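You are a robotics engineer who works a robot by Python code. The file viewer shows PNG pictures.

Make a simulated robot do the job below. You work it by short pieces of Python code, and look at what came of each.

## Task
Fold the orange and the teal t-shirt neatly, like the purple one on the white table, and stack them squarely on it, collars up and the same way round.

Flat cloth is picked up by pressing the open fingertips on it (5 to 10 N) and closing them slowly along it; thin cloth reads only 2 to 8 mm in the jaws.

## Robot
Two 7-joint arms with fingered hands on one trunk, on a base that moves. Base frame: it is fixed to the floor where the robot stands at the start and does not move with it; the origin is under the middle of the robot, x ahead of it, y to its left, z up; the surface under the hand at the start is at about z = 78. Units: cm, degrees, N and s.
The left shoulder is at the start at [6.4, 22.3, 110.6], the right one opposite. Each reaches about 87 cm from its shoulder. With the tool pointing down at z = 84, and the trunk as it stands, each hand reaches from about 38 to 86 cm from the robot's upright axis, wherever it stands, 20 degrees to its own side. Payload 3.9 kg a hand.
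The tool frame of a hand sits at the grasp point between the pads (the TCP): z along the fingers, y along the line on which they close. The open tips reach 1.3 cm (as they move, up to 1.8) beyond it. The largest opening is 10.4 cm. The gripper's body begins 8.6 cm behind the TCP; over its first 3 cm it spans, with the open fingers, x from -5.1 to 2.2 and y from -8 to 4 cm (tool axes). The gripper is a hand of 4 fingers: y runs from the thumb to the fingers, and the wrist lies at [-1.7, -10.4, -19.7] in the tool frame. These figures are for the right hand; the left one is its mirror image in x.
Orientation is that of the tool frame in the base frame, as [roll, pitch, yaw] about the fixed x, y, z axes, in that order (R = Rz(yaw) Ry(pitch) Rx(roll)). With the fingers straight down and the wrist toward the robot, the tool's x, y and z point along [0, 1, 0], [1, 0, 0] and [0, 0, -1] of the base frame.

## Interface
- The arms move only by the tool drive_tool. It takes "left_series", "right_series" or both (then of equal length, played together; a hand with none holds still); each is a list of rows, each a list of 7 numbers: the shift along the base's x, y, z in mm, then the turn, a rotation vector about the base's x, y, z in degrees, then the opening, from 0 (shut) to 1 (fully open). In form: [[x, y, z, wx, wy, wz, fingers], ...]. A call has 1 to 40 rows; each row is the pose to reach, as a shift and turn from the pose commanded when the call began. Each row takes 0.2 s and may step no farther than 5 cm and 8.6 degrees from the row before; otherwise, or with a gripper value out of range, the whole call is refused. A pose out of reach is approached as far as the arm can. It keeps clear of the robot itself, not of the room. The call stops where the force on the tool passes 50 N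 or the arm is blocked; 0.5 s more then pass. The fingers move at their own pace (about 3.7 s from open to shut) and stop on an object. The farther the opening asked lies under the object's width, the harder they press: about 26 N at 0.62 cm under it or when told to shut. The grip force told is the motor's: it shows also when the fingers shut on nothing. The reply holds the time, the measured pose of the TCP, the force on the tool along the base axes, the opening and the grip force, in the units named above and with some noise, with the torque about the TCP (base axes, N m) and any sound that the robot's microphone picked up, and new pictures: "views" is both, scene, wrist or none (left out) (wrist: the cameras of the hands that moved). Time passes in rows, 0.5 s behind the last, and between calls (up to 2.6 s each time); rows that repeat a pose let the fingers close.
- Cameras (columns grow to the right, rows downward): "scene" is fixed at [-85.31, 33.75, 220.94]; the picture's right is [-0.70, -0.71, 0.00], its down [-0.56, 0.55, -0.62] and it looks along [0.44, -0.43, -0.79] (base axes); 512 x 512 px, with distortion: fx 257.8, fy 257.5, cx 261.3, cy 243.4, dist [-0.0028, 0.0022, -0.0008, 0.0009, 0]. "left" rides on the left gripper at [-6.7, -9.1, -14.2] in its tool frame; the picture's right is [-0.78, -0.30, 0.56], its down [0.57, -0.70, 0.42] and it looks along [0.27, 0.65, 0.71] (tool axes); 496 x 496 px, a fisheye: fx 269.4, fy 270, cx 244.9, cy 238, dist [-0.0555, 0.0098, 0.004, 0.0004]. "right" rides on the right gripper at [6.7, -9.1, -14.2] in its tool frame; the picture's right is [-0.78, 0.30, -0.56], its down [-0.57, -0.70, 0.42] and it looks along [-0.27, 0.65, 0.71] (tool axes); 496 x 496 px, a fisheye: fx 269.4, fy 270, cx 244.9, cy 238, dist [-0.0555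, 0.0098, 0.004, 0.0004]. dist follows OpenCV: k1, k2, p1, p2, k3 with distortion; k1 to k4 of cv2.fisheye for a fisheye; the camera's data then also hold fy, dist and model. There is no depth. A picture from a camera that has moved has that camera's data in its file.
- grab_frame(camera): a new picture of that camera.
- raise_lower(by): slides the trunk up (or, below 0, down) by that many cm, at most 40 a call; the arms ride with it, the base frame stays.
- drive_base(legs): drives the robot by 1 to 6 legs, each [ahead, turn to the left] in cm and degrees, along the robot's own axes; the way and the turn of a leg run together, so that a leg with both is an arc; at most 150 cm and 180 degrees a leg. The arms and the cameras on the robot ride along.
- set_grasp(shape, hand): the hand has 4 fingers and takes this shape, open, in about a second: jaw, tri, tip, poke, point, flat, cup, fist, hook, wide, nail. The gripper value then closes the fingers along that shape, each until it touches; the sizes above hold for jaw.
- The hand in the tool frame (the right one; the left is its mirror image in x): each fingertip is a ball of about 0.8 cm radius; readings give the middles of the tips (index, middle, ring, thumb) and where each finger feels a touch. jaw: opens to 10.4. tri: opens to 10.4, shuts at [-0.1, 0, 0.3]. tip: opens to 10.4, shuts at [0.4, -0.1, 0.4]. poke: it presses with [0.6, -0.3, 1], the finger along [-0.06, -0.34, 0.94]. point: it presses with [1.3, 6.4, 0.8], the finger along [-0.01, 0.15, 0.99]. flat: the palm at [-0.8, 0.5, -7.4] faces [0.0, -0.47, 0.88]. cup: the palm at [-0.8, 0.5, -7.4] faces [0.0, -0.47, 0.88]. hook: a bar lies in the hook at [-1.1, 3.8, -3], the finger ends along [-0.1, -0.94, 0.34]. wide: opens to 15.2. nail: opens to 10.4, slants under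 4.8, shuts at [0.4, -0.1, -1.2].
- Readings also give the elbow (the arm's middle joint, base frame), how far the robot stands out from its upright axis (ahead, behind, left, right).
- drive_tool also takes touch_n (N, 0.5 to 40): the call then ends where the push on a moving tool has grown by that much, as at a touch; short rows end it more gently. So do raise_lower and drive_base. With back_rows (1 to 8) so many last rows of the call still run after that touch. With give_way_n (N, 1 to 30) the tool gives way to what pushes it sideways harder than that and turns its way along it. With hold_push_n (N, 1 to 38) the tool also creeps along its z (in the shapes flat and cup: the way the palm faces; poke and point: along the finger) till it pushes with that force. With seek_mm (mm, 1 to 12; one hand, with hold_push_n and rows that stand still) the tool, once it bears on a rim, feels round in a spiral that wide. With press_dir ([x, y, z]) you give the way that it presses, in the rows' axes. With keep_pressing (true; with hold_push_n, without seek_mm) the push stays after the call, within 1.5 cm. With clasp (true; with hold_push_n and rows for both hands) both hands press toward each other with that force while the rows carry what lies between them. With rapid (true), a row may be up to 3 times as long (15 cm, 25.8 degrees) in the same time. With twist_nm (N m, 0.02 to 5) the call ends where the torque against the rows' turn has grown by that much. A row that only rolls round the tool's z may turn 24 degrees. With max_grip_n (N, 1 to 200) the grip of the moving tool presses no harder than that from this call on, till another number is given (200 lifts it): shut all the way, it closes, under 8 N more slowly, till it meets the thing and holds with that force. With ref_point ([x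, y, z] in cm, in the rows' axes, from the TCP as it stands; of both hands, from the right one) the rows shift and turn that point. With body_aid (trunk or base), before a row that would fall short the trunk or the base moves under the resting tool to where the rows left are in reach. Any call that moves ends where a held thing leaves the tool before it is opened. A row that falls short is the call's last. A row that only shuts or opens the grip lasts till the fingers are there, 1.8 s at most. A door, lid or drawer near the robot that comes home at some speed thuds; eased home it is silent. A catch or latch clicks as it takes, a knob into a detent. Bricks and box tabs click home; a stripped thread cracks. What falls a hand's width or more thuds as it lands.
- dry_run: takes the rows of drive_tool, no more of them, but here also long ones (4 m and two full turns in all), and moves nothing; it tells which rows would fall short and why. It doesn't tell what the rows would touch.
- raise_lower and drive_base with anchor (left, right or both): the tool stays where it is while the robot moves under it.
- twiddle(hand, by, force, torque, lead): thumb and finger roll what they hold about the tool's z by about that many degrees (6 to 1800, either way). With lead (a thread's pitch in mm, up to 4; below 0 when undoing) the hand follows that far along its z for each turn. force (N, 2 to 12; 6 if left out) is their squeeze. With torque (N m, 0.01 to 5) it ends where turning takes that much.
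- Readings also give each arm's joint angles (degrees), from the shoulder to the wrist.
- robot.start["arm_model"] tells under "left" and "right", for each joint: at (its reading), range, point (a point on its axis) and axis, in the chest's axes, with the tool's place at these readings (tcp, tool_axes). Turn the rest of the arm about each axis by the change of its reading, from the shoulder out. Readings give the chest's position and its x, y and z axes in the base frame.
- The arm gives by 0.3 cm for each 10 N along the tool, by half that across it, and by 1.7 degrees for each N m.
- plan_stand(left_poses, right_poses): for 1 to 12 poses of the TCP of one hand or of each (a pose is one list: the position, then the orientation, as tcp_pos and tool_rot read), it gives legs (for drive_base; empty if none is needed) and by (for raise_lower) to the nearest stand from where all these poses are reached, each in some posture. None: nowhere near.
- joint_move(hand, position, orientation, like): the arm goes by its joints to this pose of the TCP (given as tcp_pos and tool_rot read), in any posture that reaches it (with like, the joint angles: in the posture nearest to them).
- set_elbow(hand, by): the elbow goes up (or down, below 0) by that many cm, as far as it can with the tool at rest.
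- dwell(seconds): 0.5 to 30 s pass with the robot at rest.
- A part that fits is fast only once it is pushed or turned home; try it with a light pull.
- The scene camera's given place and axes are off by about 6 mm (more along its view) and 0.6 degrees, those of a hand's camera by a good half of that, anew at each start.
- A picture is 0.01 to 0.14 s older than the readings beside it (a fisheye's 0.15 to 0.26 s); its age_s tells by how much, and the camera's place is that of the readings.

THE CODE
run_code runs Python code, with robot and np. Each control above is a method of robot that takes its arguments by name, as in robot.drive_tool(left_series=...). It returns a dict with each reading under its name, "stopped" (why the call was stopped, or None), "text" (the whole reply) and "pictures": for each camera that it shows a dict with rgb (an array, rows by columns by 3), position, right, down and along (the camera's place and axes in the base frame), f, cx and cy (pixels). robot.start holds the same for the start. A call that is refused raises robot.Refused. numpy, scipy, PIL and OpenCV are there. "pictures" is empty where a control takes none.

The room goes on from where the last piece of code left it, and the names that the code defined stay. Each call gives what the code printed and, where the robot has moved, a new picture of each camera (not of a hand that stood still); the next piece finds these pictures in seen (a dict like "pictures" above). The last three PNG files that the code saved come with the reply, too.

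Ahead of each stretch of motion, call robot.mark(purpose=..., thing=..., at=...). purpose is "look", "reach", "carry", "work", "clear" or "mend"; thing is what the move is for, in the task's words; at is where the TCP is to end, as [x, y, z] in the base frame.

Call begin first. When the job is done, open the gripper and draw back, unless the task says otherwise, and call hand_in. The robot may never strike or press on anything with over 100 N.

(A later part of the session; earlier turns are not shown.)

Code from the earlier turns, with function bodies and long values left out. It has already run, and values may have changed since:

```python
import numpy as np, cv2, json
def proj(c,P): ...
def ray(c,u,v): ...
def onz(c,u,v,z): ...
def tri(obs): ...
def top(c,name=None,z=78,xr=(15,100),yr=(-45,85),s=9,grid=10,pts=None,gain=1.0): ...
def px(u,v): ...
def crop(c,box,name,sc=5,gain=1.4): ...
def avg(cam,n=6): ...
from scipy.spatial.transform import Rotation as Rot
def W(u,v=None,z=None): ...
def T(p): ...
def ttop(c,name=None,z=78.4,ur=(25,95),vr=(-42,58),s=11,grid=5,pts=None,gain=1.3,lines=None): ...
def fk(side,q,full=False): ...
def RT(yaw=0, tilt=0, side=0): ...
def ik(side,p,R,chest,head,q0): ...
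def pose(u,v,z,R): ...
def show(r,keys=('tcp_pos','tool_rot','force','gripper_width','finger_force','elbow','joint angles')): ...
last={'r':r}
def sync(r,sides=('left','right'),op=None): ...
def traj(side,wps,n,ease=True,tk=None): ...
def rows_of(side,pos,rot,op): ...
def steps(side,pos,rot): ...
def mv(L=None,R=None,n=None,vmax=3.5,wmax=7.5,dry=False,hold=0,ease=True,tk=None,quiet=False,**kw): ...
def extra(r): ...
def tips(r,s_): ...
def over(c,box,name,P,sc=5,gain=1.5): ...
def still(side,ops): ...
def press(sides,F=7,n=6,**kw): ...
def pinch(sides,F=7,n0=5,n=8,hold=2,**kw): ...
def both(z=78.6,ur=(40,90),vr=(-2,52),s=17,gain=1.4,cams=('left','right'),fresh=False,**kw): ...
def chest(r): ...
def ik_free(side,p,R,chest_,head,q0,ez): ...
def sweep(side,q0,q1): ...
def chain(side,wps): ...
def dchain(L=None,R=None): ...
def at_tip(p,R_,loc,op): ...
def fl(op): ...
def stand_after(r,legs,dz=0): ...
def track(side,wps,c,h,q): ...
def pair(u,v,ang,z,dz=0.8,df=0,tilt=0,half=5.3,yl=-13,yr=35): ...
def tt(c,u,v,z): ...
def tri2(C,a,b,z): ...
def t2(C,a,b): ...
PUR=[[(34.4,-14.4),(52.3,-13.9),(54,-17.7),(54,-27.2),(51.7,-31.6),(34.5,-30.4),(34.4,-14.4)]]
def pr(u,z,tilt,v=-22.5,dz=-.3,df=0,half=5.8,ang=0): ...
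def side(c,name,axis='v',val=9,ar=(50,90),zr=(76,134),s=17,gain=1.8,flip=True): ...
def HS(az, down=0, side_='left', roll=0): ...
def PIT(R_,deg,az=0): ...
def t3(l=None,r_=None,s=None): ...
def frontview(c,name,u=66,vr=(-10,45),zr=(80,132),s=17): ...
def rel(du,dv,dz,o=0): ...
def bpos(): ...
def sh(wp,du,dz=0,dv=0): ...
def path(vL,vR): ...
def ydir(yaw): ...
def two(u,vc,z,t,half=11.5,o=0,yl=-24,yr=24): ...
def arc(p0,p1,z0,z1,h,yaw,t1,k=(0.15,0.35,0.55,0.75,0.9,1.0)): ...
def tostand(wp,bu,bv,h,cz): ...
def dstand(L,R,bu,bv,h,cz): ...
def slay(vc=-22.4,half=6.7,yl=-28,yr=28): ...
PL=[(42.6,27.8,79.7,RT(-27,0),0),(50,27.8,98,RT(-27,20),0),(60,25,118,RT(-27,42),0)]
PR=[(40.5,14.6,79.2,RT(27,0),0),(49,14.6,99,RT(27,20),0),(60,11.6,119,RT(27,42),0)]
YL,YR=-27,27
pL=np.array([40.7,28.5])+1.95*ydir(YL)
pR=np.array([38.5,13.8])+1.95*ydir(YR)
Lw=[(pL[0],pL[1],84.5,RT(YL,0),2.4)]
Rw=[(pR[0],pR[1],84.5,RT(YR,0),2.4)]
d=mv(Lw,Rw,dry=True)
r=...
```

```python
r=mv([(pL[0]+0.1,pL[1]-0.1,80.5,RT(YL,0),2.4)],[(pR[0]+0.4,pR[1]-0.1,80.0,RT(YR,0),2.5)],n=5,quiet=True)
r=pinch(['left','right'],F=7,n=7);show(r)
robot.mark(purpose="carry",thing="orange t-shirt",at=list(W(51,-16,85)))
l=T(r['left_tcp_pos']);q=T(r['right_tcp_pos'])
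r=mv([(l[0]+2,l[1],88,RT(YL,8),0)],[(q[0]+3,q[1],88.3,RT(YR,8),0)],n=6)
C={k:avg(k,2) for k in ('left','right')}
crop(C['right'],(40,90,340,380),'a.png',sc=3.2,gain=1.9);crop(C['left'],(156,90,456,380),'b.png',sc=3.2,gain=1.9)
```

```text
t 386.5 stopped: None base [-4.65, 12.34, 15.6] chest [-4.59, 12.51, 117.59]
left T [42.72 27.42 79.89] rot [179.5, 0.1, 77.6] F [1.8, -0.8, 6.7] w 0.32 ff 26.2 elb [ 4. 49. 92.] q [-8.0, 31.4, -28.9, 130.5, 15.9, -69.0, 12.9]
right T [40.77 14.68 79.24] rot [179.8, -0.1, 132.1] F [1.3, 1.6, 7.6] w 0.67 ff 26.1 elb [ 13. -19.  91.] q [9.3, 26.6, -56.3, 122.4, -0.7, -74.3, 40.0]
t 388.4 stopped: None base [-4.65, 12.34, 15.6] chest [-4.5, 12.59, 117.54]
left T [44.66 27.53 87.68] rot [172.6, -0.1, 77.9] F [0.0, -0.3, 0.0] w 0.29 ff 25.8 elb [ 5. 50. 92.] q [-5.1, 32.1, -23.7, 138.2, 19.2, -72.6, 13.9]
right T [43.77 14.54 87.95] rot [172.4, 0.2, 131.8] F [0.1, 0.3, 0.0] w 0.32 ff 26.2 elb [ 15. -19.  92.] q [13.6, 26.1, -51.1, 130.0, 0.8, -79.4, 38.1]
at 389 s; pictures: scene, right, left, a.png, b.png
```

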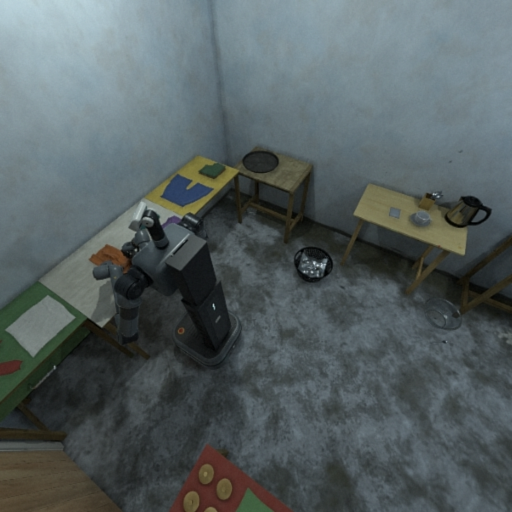

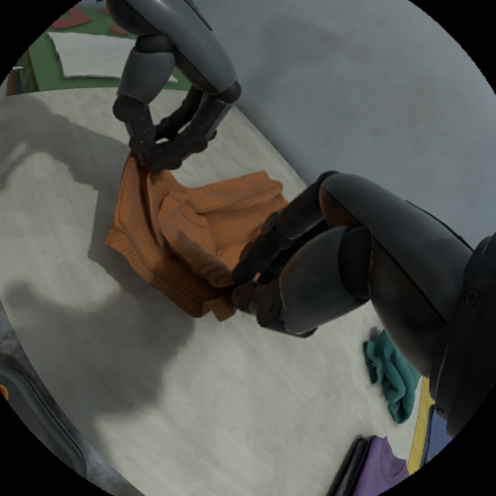

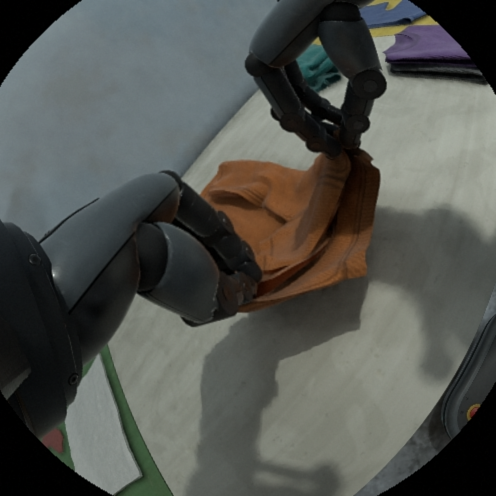

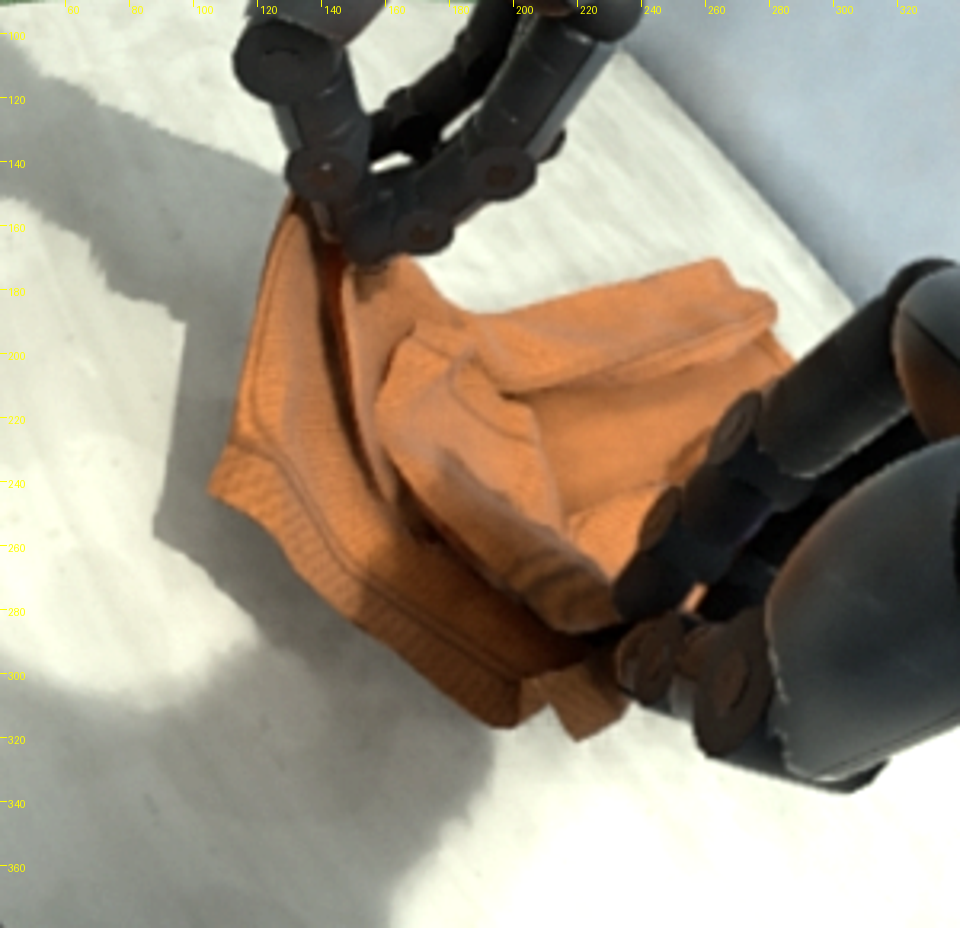

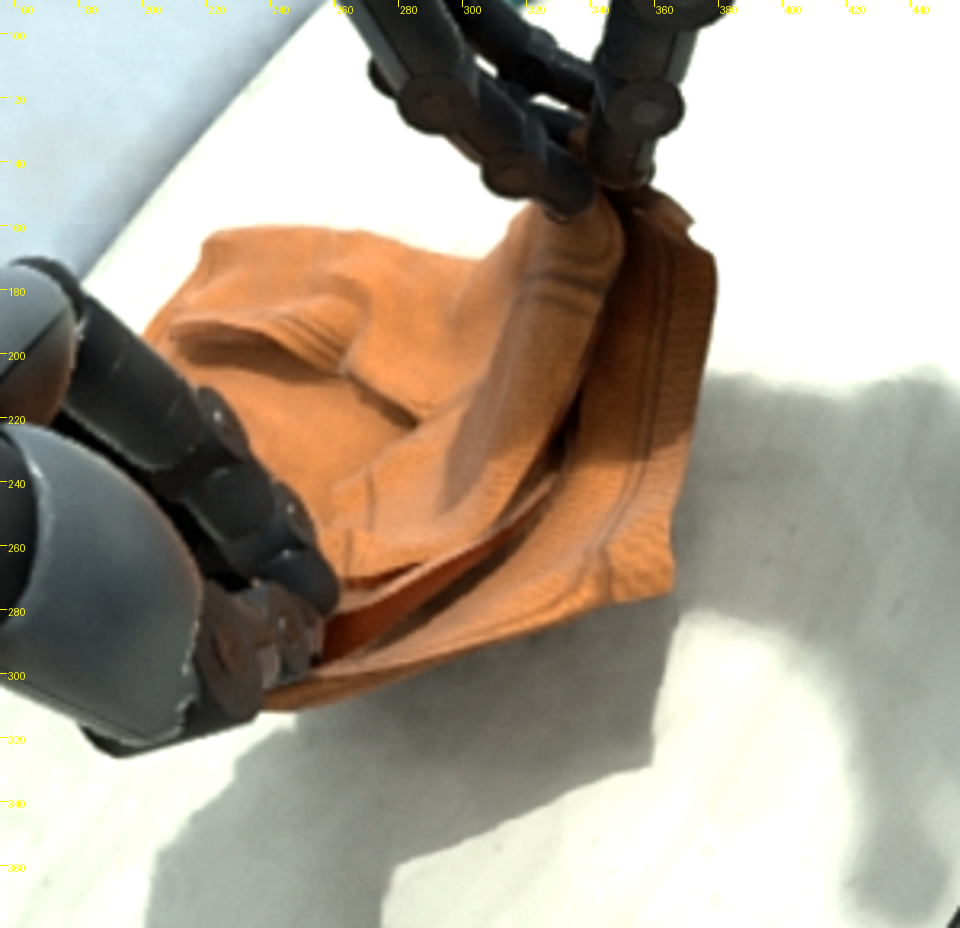

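```python
Lw=[(52,27,101,RT(YL,22),0),(60,25.5,115,RT(YL,38),0),(62,25,120,RT(YL,42),0)]
Rw=[(52,13.8,101.5,RT(YR,22),0),(60,12.2,115.7,RT(YR,38),0),(62,11.7,120.7,RT(YR,42),0)]
d=mv(Lw,Rw,dry=True,vmax=2.6)
if 'every row' in d['text']:
    r=mv(Lw,Rw,vmax=2.6,hold=2)
    C={k:avg(k,1) for k in ('left','right','scene')}
    kw=dict(u=62,zr=(74,128),vr=(-2,40),s=18)
    frontview(C['left'],'a.png',**kw);frontview(C['right'],'b.png',**kw);frontview(avg('scene',4),'c.png',**kw)
```

```text
rows 28 [[2.6, 2.2], [2.6, 2.2]] every row is in reach
left fingertips at the last pose, as now bent (base frame): [[53.8, 39.4, 119.9], [54.5, 41.0, 120.1], [54.3, 43.0, 119.9], [53.4, 40.3, 119.6]]
right fingertips at the last pose, as now bent (base frame): [[57.0, 28.3, 120.6], [58.3, 26.9, 120.8], [59.2, 25.1, 120.5], [56.7, 26.9, 119.9]]
t 395.6 stopped: None base [-4.65, 12.34, 15.6] chest [-4.48, 12.58, 117.54]
left T [ 61.9   25.14 119.6 ] rot [138.7, 0.2, 78.0] F [0.0, -0.1, -0.1] w 0.26 ff 25.9 elb [26. 47. 99.] q [36.8, 27.5, -8.2, 123.4, 31.3, -69.1, 16.3]
right T [ 61.98  11.62 120.33] rot [138.2, -0.2, 131.8] F [0.0, 0.1, 0.0] w 0.29 ff 25.9 elb [ 30. -16. 101.] q [44.6, 24.2, -22.2, 119.7, 17.9, -69.1, 29.1]
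at 396 s; pictures: scene, right, left, a.png, b.png, c.png
```

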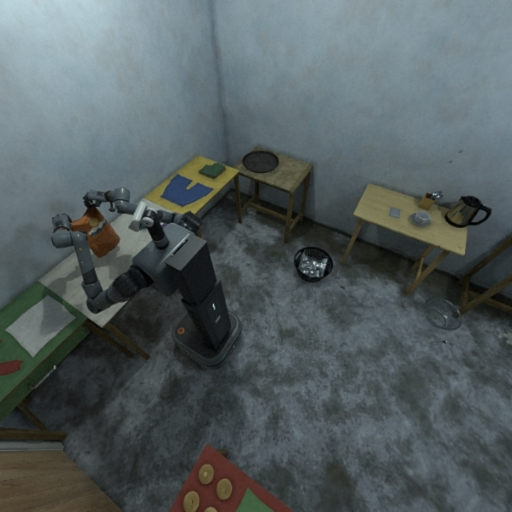

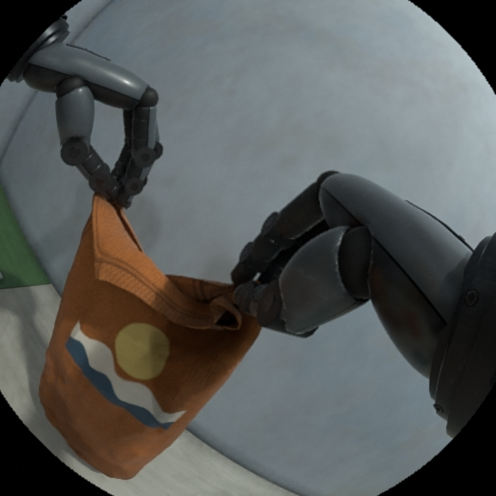

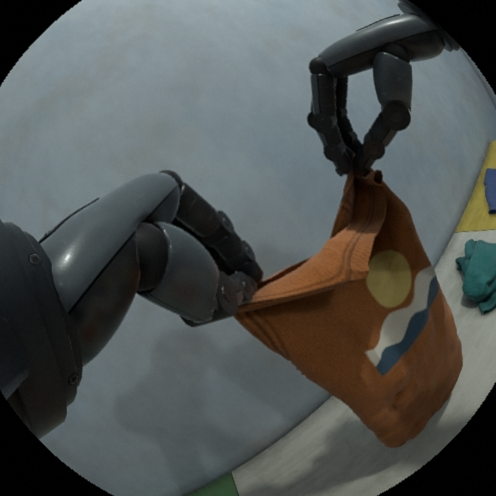

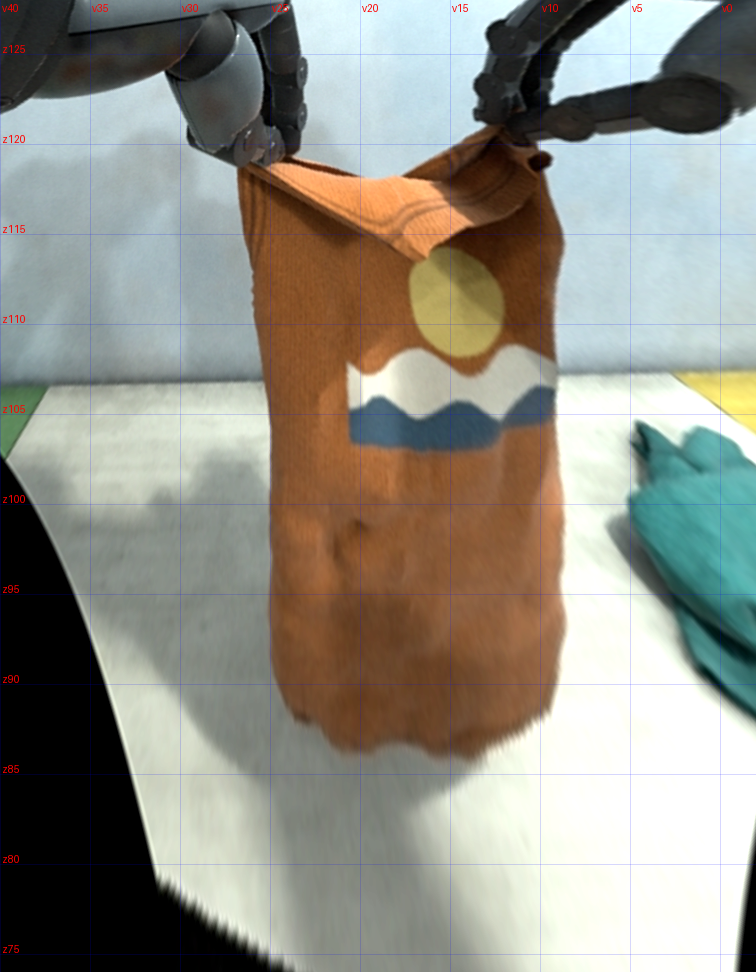

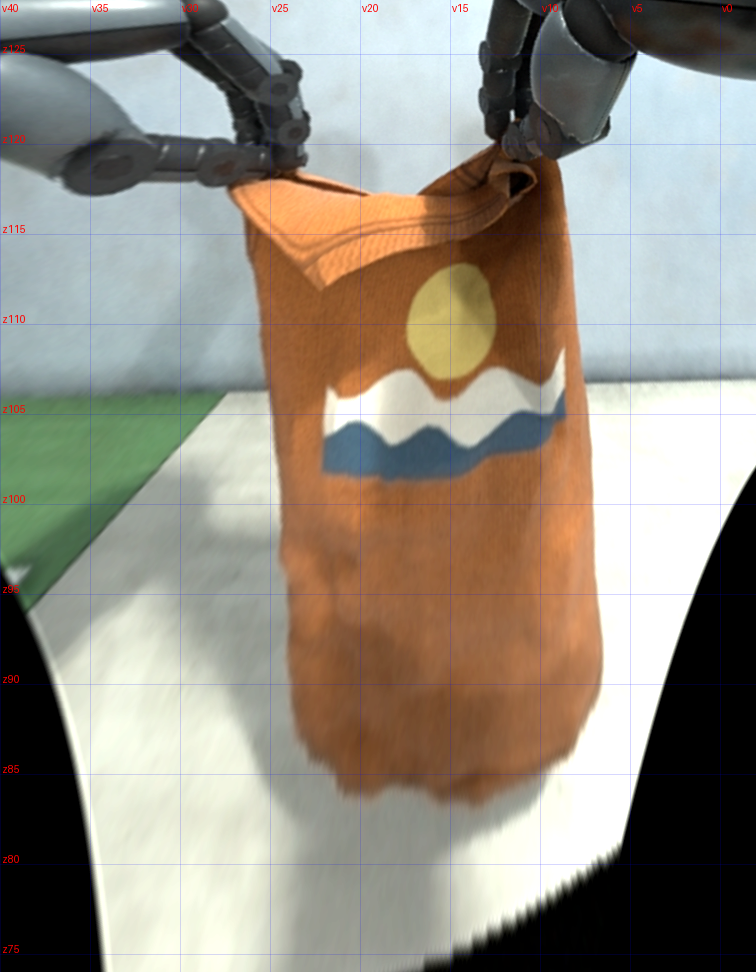

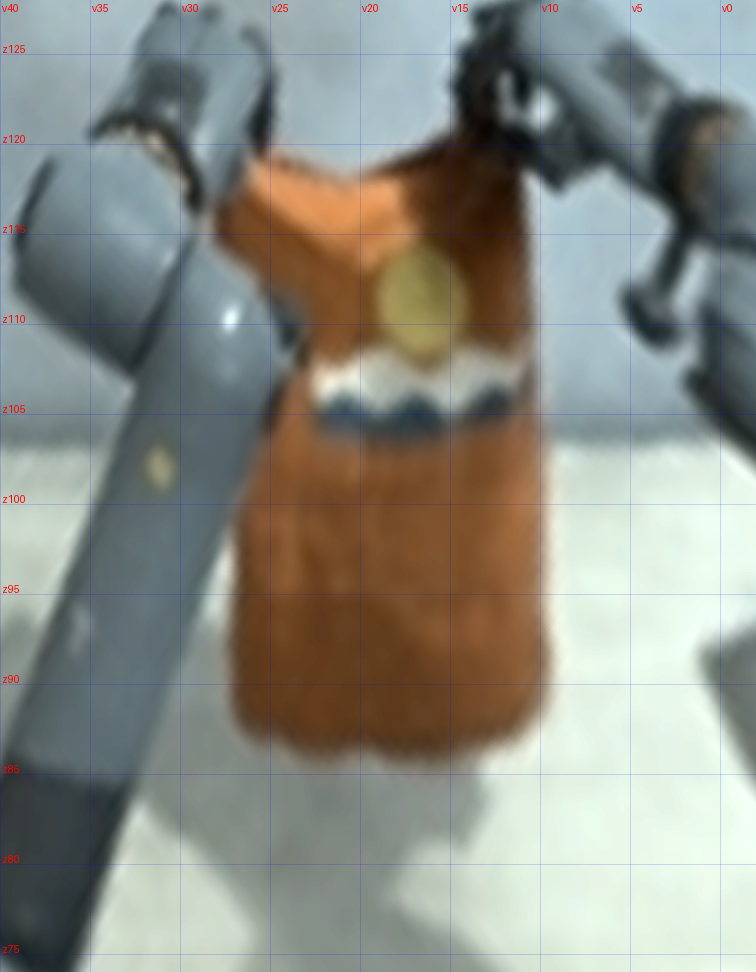

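```python
r=mv([(60,25,123,RT(YL,45),0)],[(60,11.5,123.2,RT(YR,45),0)],n=4,quiet=True)
r=robot.drive_base(legs=[[2,-22.5]]);last['r']=r;sync(r);print(bpos());show(r)
VC=-21.9;HF=6.75
Lw=[(55,-11,123,RT(YL-8,45),0),(53,VC+HF,120,RT(YL,42),0)]
Rw=[(53.5,-24.4,123.2,RT(YR-8,45),0),(53,VC-HF,120.2,RT(YR,42),0)]
d=mv(Lw,Rw,dry=True,vmax=2)
if 'every row' in d['text']:
    r=mv(Lw,Rw,vmax=2,hold=3)
    C={k:avg(k,2) for k in ('left','right','scene')}
    PP=[list(p[:2]) for p in PUR]
    ttop(C['left'],'a.png',z=81.5,ur=(26,70),vr=(-44,0),s=21,gain=1.6,lines=[PP+PP[:1]]);ttop(C['right'],'b.png',z=81.5,ur=(26,70),vr=(-44,0),s=21,gain=1.6,lines=[PP+PP[:1]])
    crop(avg('scene',6),(110,150,230,270),'c.png',sc=8,gain=1.6)
```

```text
(array([ 1. , 12.9]), np.float64(-21.5), 117.56)
t 399.8 stopped: None base [-2.32, 12.68, -6.6] chest [-2.35, 12.64, 117.56]
left T [ 61.88   0.7  122.59] rot [135.7, 0.2, 55.7] F [0.2, 0.1, 0.0] w 0.26 ff 26.4 elb [ 39.  33. 100.] q [37.5, 27.8, -6.7, 127.4, 31.1, -70.8, 18.2]
right T [ 56.82 -12.03 122.85] rot [135.5, -0.3, 109.6] F [-0.2, 0.0, 0.1] w 0.29 ff 25.6 elb [ 19. -26. 101.] q [45.0, 24.3, -21.0, 123.7, 17.3, -71.1, 30.1]
rows 17 [[1.9, 2.1], [1.8, 2.1]] every row is in reach
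left fingertips at the last pose, as now bent (base frame): [[55.6, -1.8, 120.2], [56.4, -0.1, 120.5], [56.0, 1.9, 120.3], [55.1, -0.8, 120.1]]
right fingertips at the last pose, as now bent (base frame): [[58.7, -12.8, 120.5], [60.0, -14.2, 120.6], [60.8, -16.0, 120.4], [58.4, -14.2, 119.9]]
t 404.6 stopped: None base [-2.32, 12.68, -6.6] chest [-2.35, 12.66, 117.56]
left T [ 53.01 -15.17 120.  ] rot [137.8, 0.1, 77.7] F [0.2, 0.0, -0.1] w 0.26 ff 25.9 elb [ 41.  21. 104.] q [57.4, 13.0, -44.2, 112.3, -12.9, -91.8, 54.9]
right T [ 52.96 -28.66 120.17] rot [137.8, 0.1, 131.8] F [0.1, -0.1, 0.3] w 0.29 ff 26.4 elb [ 11. -33. 102.] q [36.9, 38.5, 9.2, 109.6, 78.2, -69.0, -14.8]
Traceback (most recent call last):
  File "code135", line 11, in <module>
    ttop(C['left'],'a.png',z=81.5,ur=(26,70),vr=(-44,0),s=21,gain=1.6,lines=[PP+PP[:1]]);ttop(C['right'],'b.png',z=81.5,ur=(26,70),vr=(-44,0),s=21,gain=1.6,lines=[PP+PP[:1]])
    ~~~~^^^^^^^^^^^^^^^^^^^^^^^^^^^^^^^^^^^^^^^^^^^^^^^^^^^^^^^^^^^^^^^^^^^^^^^^^^^^^^^^
  File "code4", line 30, in ttop
    D.line([((vr[1]-p[1])*s,(ur[1]-p[0])*s) for p in L],fill=(255,255,0,200))
              ~~~~~^~~~~
TypeError: unsupported operand type(s) for -: 'int' and 'tuple'
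at 405 s; pictures: scene, right, left
```

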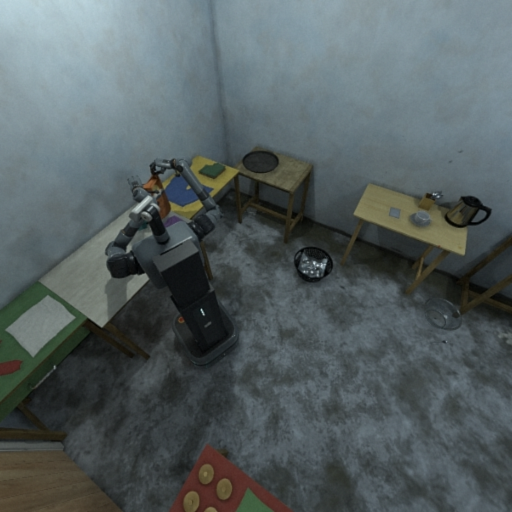

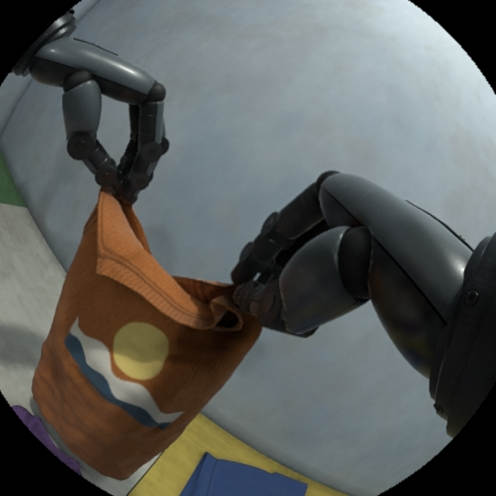

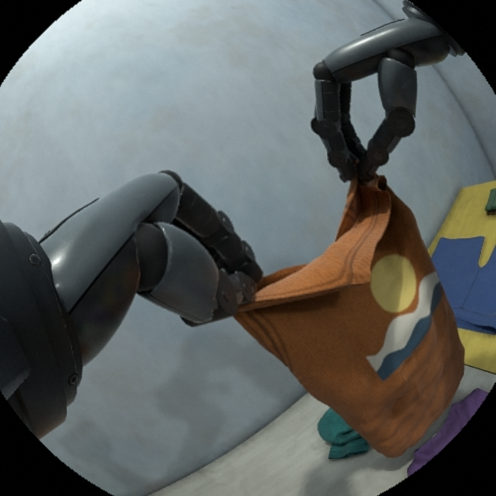

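```python
print(PUR)
C={k:avg(k,3) for k in ('left','right')}
ttop(C['left'],'a.png',z=81.5,ur=(36,72),vr=(-42,-2),s=24,gain=1.8,lines=PUR);ttop(C['right'],'b.png',z=81.5,ur=(36,72),vr=(-42,-2),s=24,gain=1.8,lines=PUR)
crop(avg('scene',6),(120,150,220,250),'c.png',sc=9,gain=1.8)
print(np.round(T(C['left']['position']),1),np.round(T(C['right']['position']),1))
```

```text
[[(34.4, -14.4), (52.3, -13.9), (54, -17.7), (54, -27.2), (51.7, -31.6), (34.5, -30.4), (34.4, -14.4)]]
[ 35.4 -13.7 124.4] [ 35.4 -30.1 124.6]
at 405 s; pictures: a.png, b.png, c.png
```

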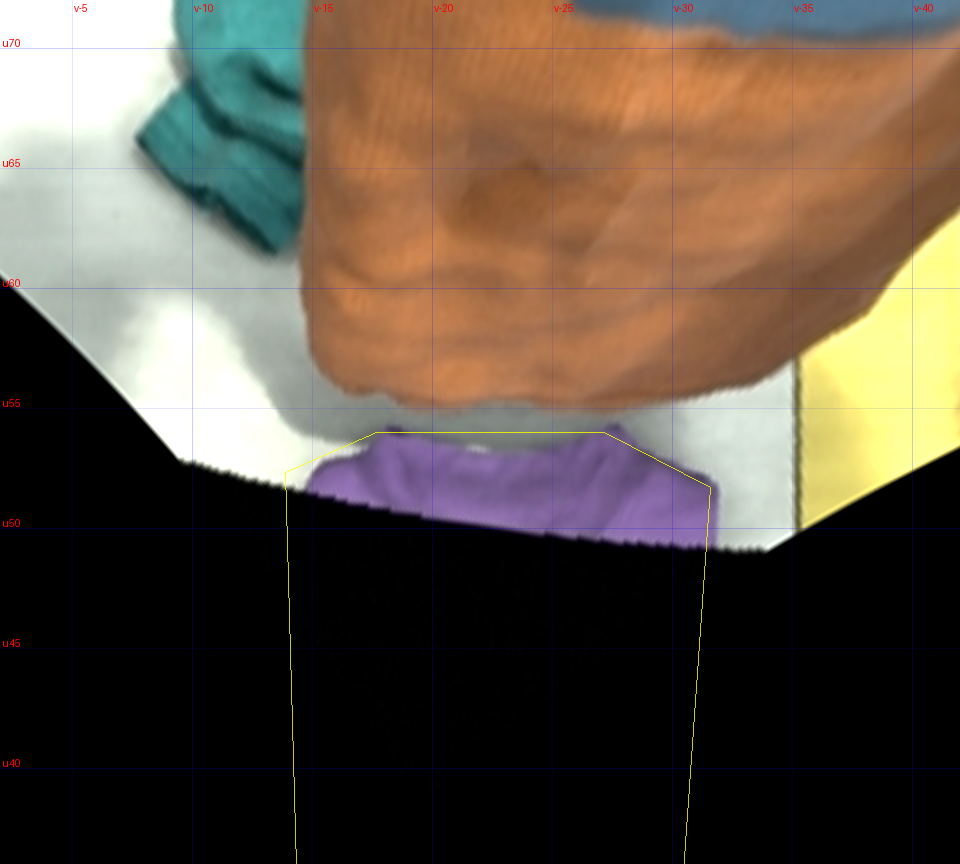

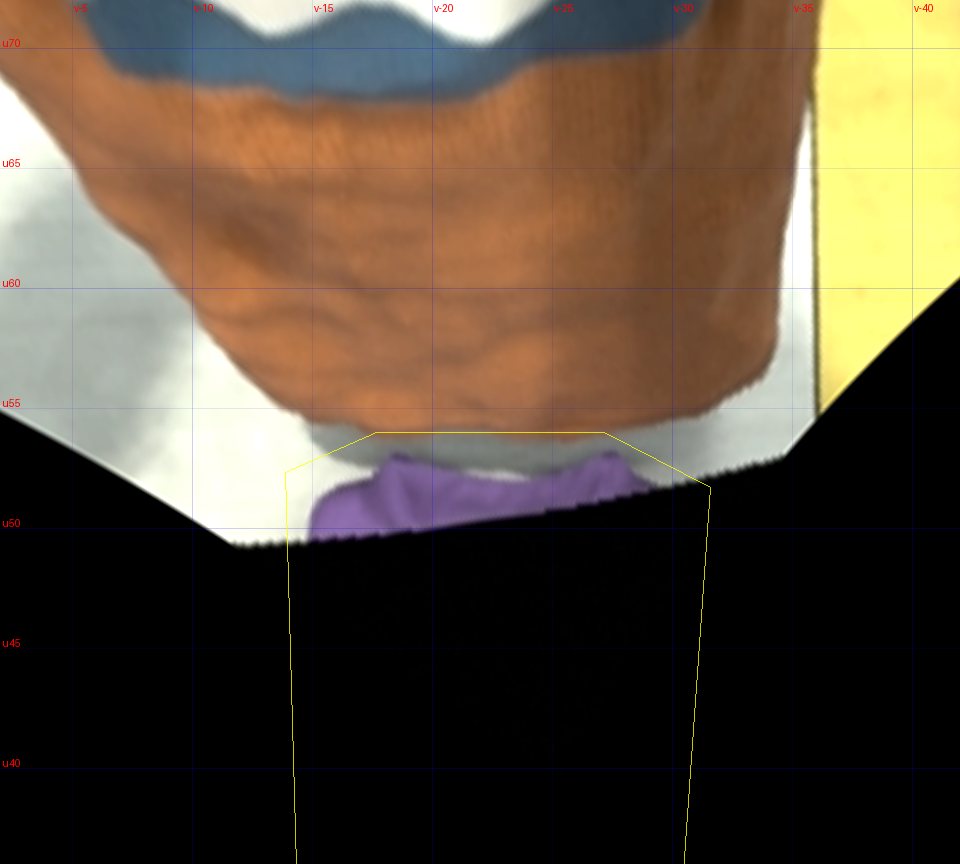

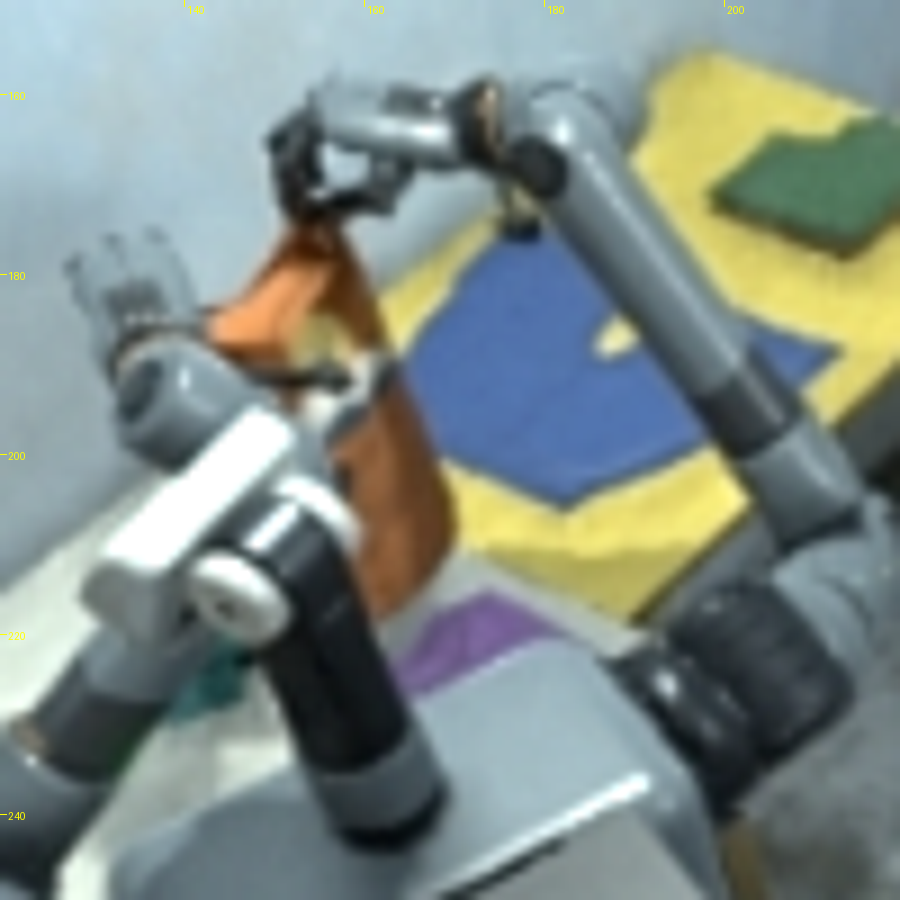

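```python
VC=-21.0
def tw(u,z,t,vc=None,dz=0.0,du=0): 
    vc=VC if vc is None else vc
    return (u,vc+HF,z,RT(YL,t),0),(u+du,vc-HF,z+dz,RT(YR,t),0)
wp=[tw(51.5,117.3,40),tw(48.3,115.2,36),tw(43,110.3,28),tw(37.5,104.8,19),tw(34,101,12)]
Lw=[w[0] for w in wp];Rw=[w[1] for w in wp]
d=mv(Lw,Rw,dry=True,vmax=1.6)
if 'every row' in d['text']:
    robot.mark(purpose="work",thing="orange t-shirt on the stack",at=list(W(34,-14.3,101)))
    r=mv(Lw,Rw,vmax=1.6,hold=2)
    C={k:avg(k,3) for k in ('left','right')}
    ttop(C['left'],'a.png',z=81.5,ur=(26,66),vr=(-44,-2),s=23,gain=1.8,lines=PUR);ttop(C['right'],'b.png',z=81.5,ur=(26,66),vr=(-44,-2),s=23,gain=1.8,lines=PUR)
    crop(avg('scene',6),(130,170,230,270),'c.png',sc=9,gain=1.8)
```

```text
rows 32 [[1.6, 1.7], [1.6, 1.7]] every row is in reach
left fingertips at the last pose, as now bent (base frame): [[37.0, -5.8, 100.8], [37.8, -4.1, 100.8], [37.5, -2.1, 101.1], [36.5, -4.9, 101.1]]
right fingertips at the last pose, as now bent (base frame): [[40.1, -16.8, 100.8], [41.5, -18.1, 100.8], [42.2, -20.0, 101.0], [39.7, -18.3, 100.8]]
t 412.1 stopped: None base [-2.32, 12.68, -6.6] chest [-2.35, 12.68, 117.52]
left T [ 34.   -14.27 101.02] rot [167.9, 0.2, 77.8] F [0.2, 0.1, 0.1] w 0.26 ff 26.1 elb [30. 18. 95.] q [36.2, -4.4, -63.0, 117.6, -17.2, -115.1, 60.6]
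right T [ 33.97 -27.7  101.04] rot [168.0, 0.1, 131.7] F [0.2, 0.2, 0.4] w 0.29 ff 26.3 elb [ -6. -31.  98.] q [-0.9, 44.4, 18.2, 137.9, 78.3, -84.5, -14.2]
at 412 s; pictures: scene, right, left, a.png, b.png, c.png
```

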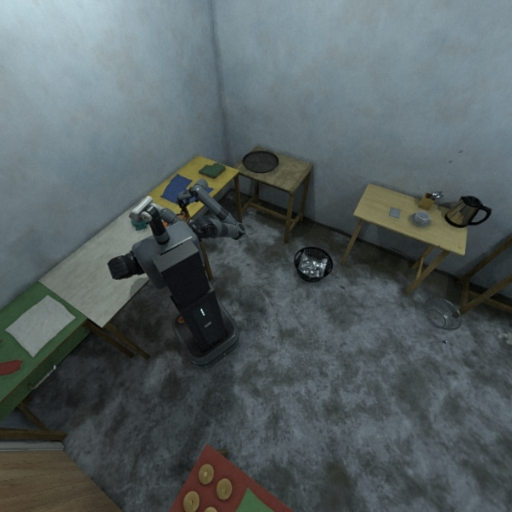

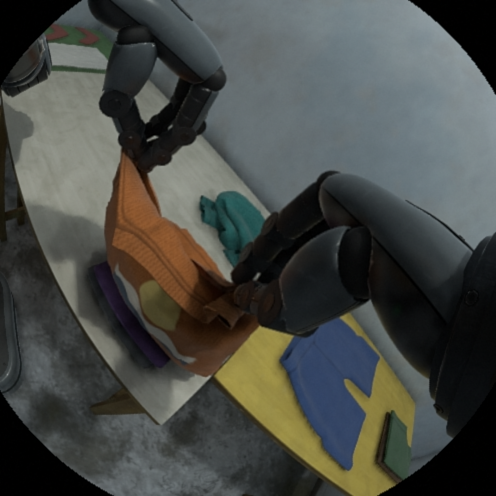

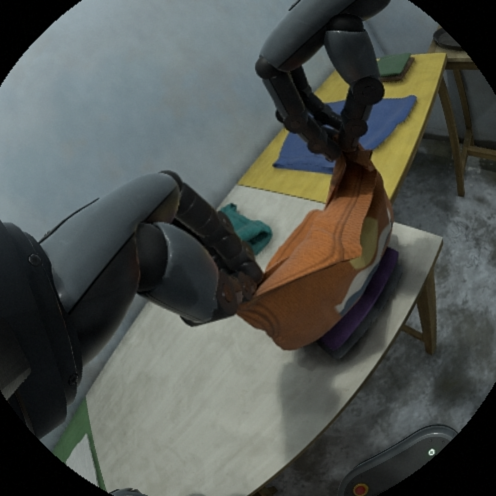

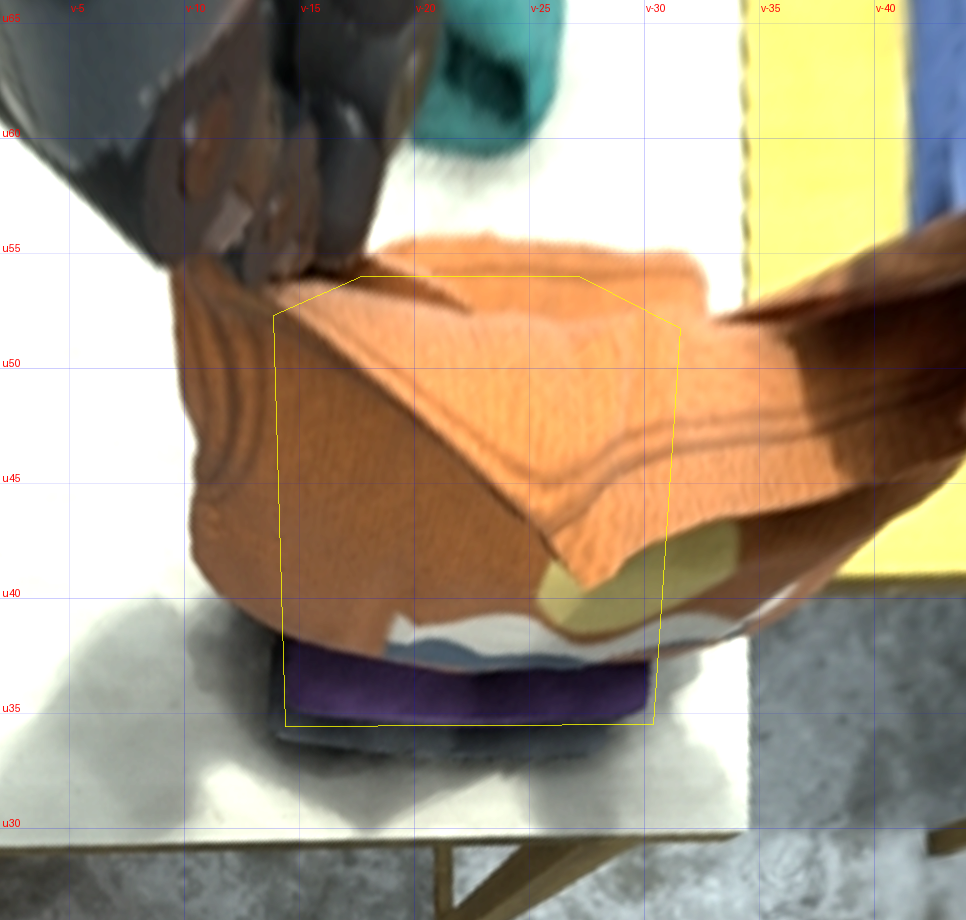

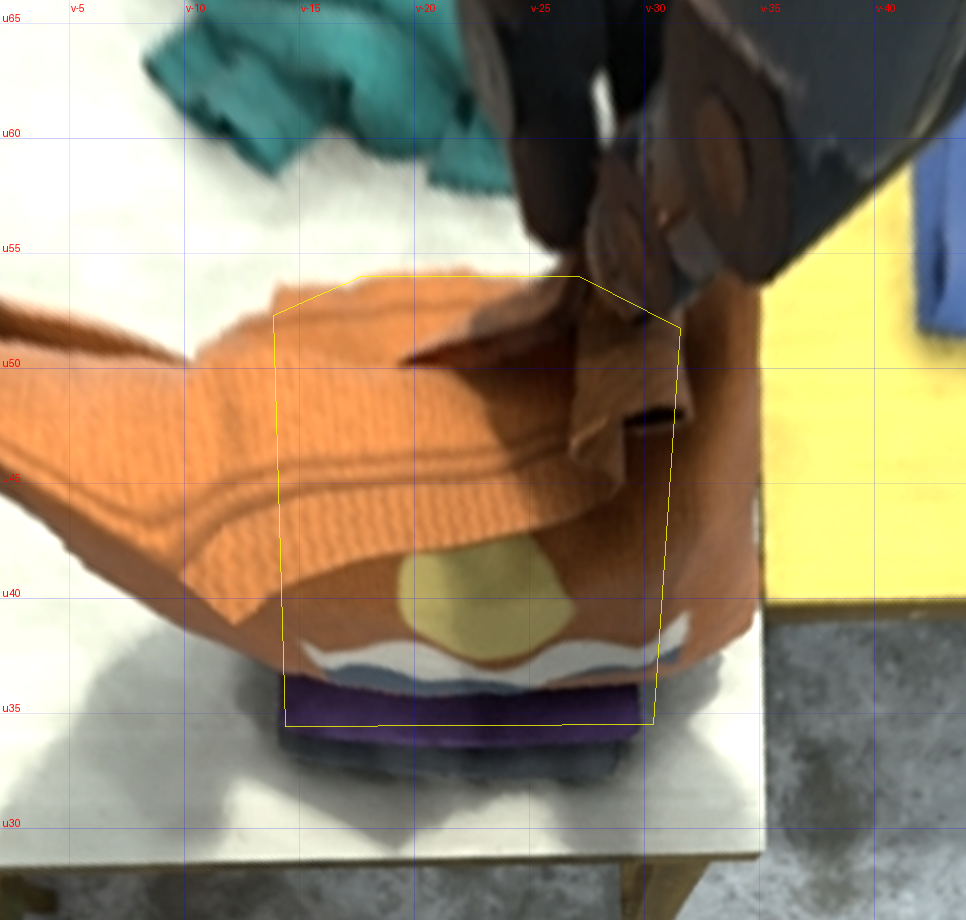

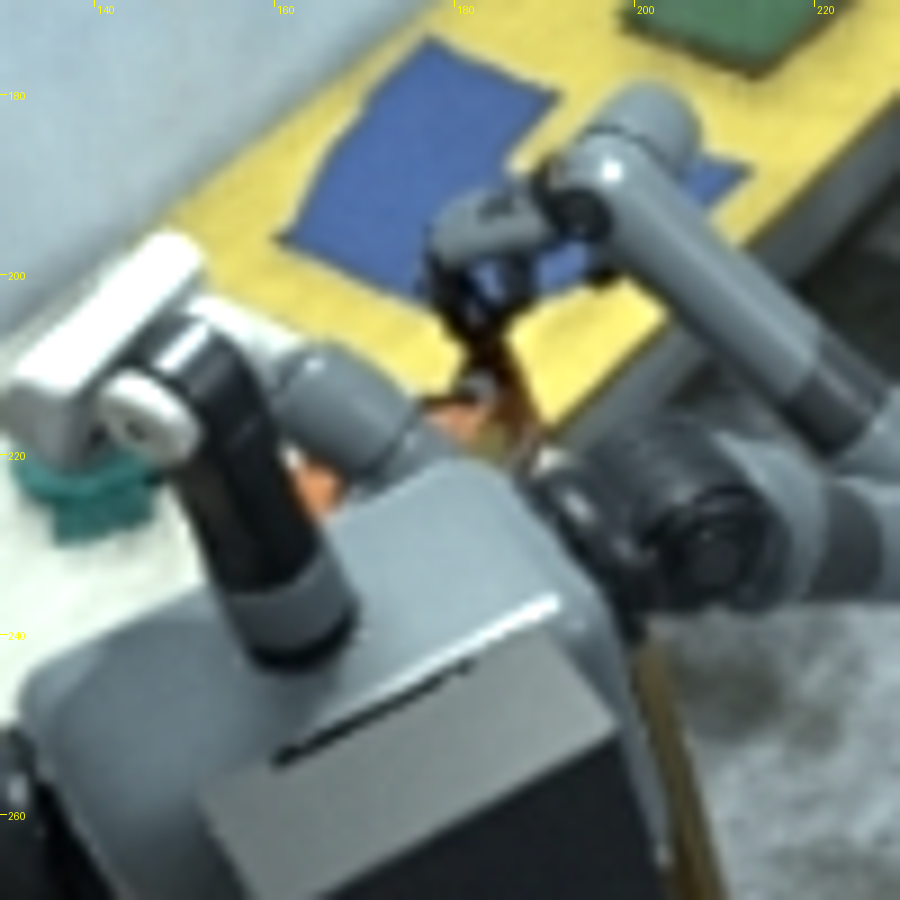

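```python
wp=[tw(34.5,104.5,14),tw(35.3,107.5,16)]
Lw=[w[0] for w in wp];Rw=[w[1] for w in wp]
d=mv(Lw,Rw,dry=True,vmax=1.5)
wp2=[tw(33.5,104,13),tw(33.5,100,9)]
if 'every row' in d['text']:
    wp=wp+wp2;Lw=[w[0] for w in wp];Rw=[w[1] for w in wp]
    d=mv(Lw,Rw,dry=True,vmax=1.3)
    if 'every row' in d['text']:
        r=mv(Lw,Rw,vmax=1.3,hold=2)
        C={k:avg(k,3) for k in ('left','right')}
        ttop(C['left'],'a.png',z=82,ur=(26,66),vr=(-44,-2),s=23,gain=1.5,lines=PUR);ttop(C['right'],'b.png',z=82,ur=(26,66),vr=(-44,-2),s=23,gain=1.5,lines=PUR)
```

```text
rows 6 [[1.4, 0.8], [1.4, 0.8]] left hand would fall short: row 3, 4, 5, 6 (row 3: the arm would meet the robot's body; short by 1.6 cm and 1.0 degrees; another posture of the arm reaches the last pose; with body_aid the robot looks for a place from which the rows are in reach)
left fingertips at the last pose, as now bent (base frame): [[38.3, -5.5, 107.4], [39.1, -3.8, 107.4], [38.8, -1.8, 107.6], [37.8, -4.5, 107.6]]
right fingertips at the last pose, as now bent (base frame): [[41.4, -16.5, 107.4], [42.7, -17.8, 107.4], [43.5, -19.7, 107.5], [40.9, -17.9, 107.3]]
at 412 s; pictures: scene
```

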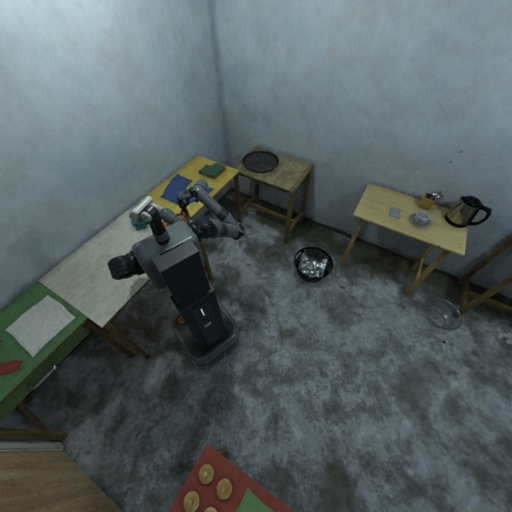

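```python
r=robot.raise_lower(by=5.8);last['r']=r;sync(r);show(r)
C={k:avg(k,3) for k in ('left','right')}
ttop(C['left'],'a.png',z=82,ur=(26,66),vr=(-44,-2),s=23,gain=1.5,lines=PUR);ttop(C['right'],'b.png',z=82,ur=(26,66),vr=(-44,-2),s=23,gain=1.5,lines=PUR)
```

```text
t 413.8 stopped: None base [-2.32, 12.68, -6.6] chest [-2.37, 12.71, 123.33]
left T [ 33.98 -14.27 106.77] rot [167.9, 0.1, 77.9] F [0.4, -0.2, -0.1] w 0.26 ff 26.3 elb [ 30.  18. 101.] q [36.1, -4.4, -63.1, 117.6, -17.3, -115.0, 60.5]
right T [ 33.94 -27.75 106.78] rot [168.0, 0.0, 131.7] F [0.0, 0.1, 0.0] w 0.29 ff 26.1 elb [ -6. -31. 103.] q [-0.7, 43.8, 18.2, 137.8, 77.9, -85.0, -14.4]
at 414 s; pictures: scene, right, left, a.png, b.png
```

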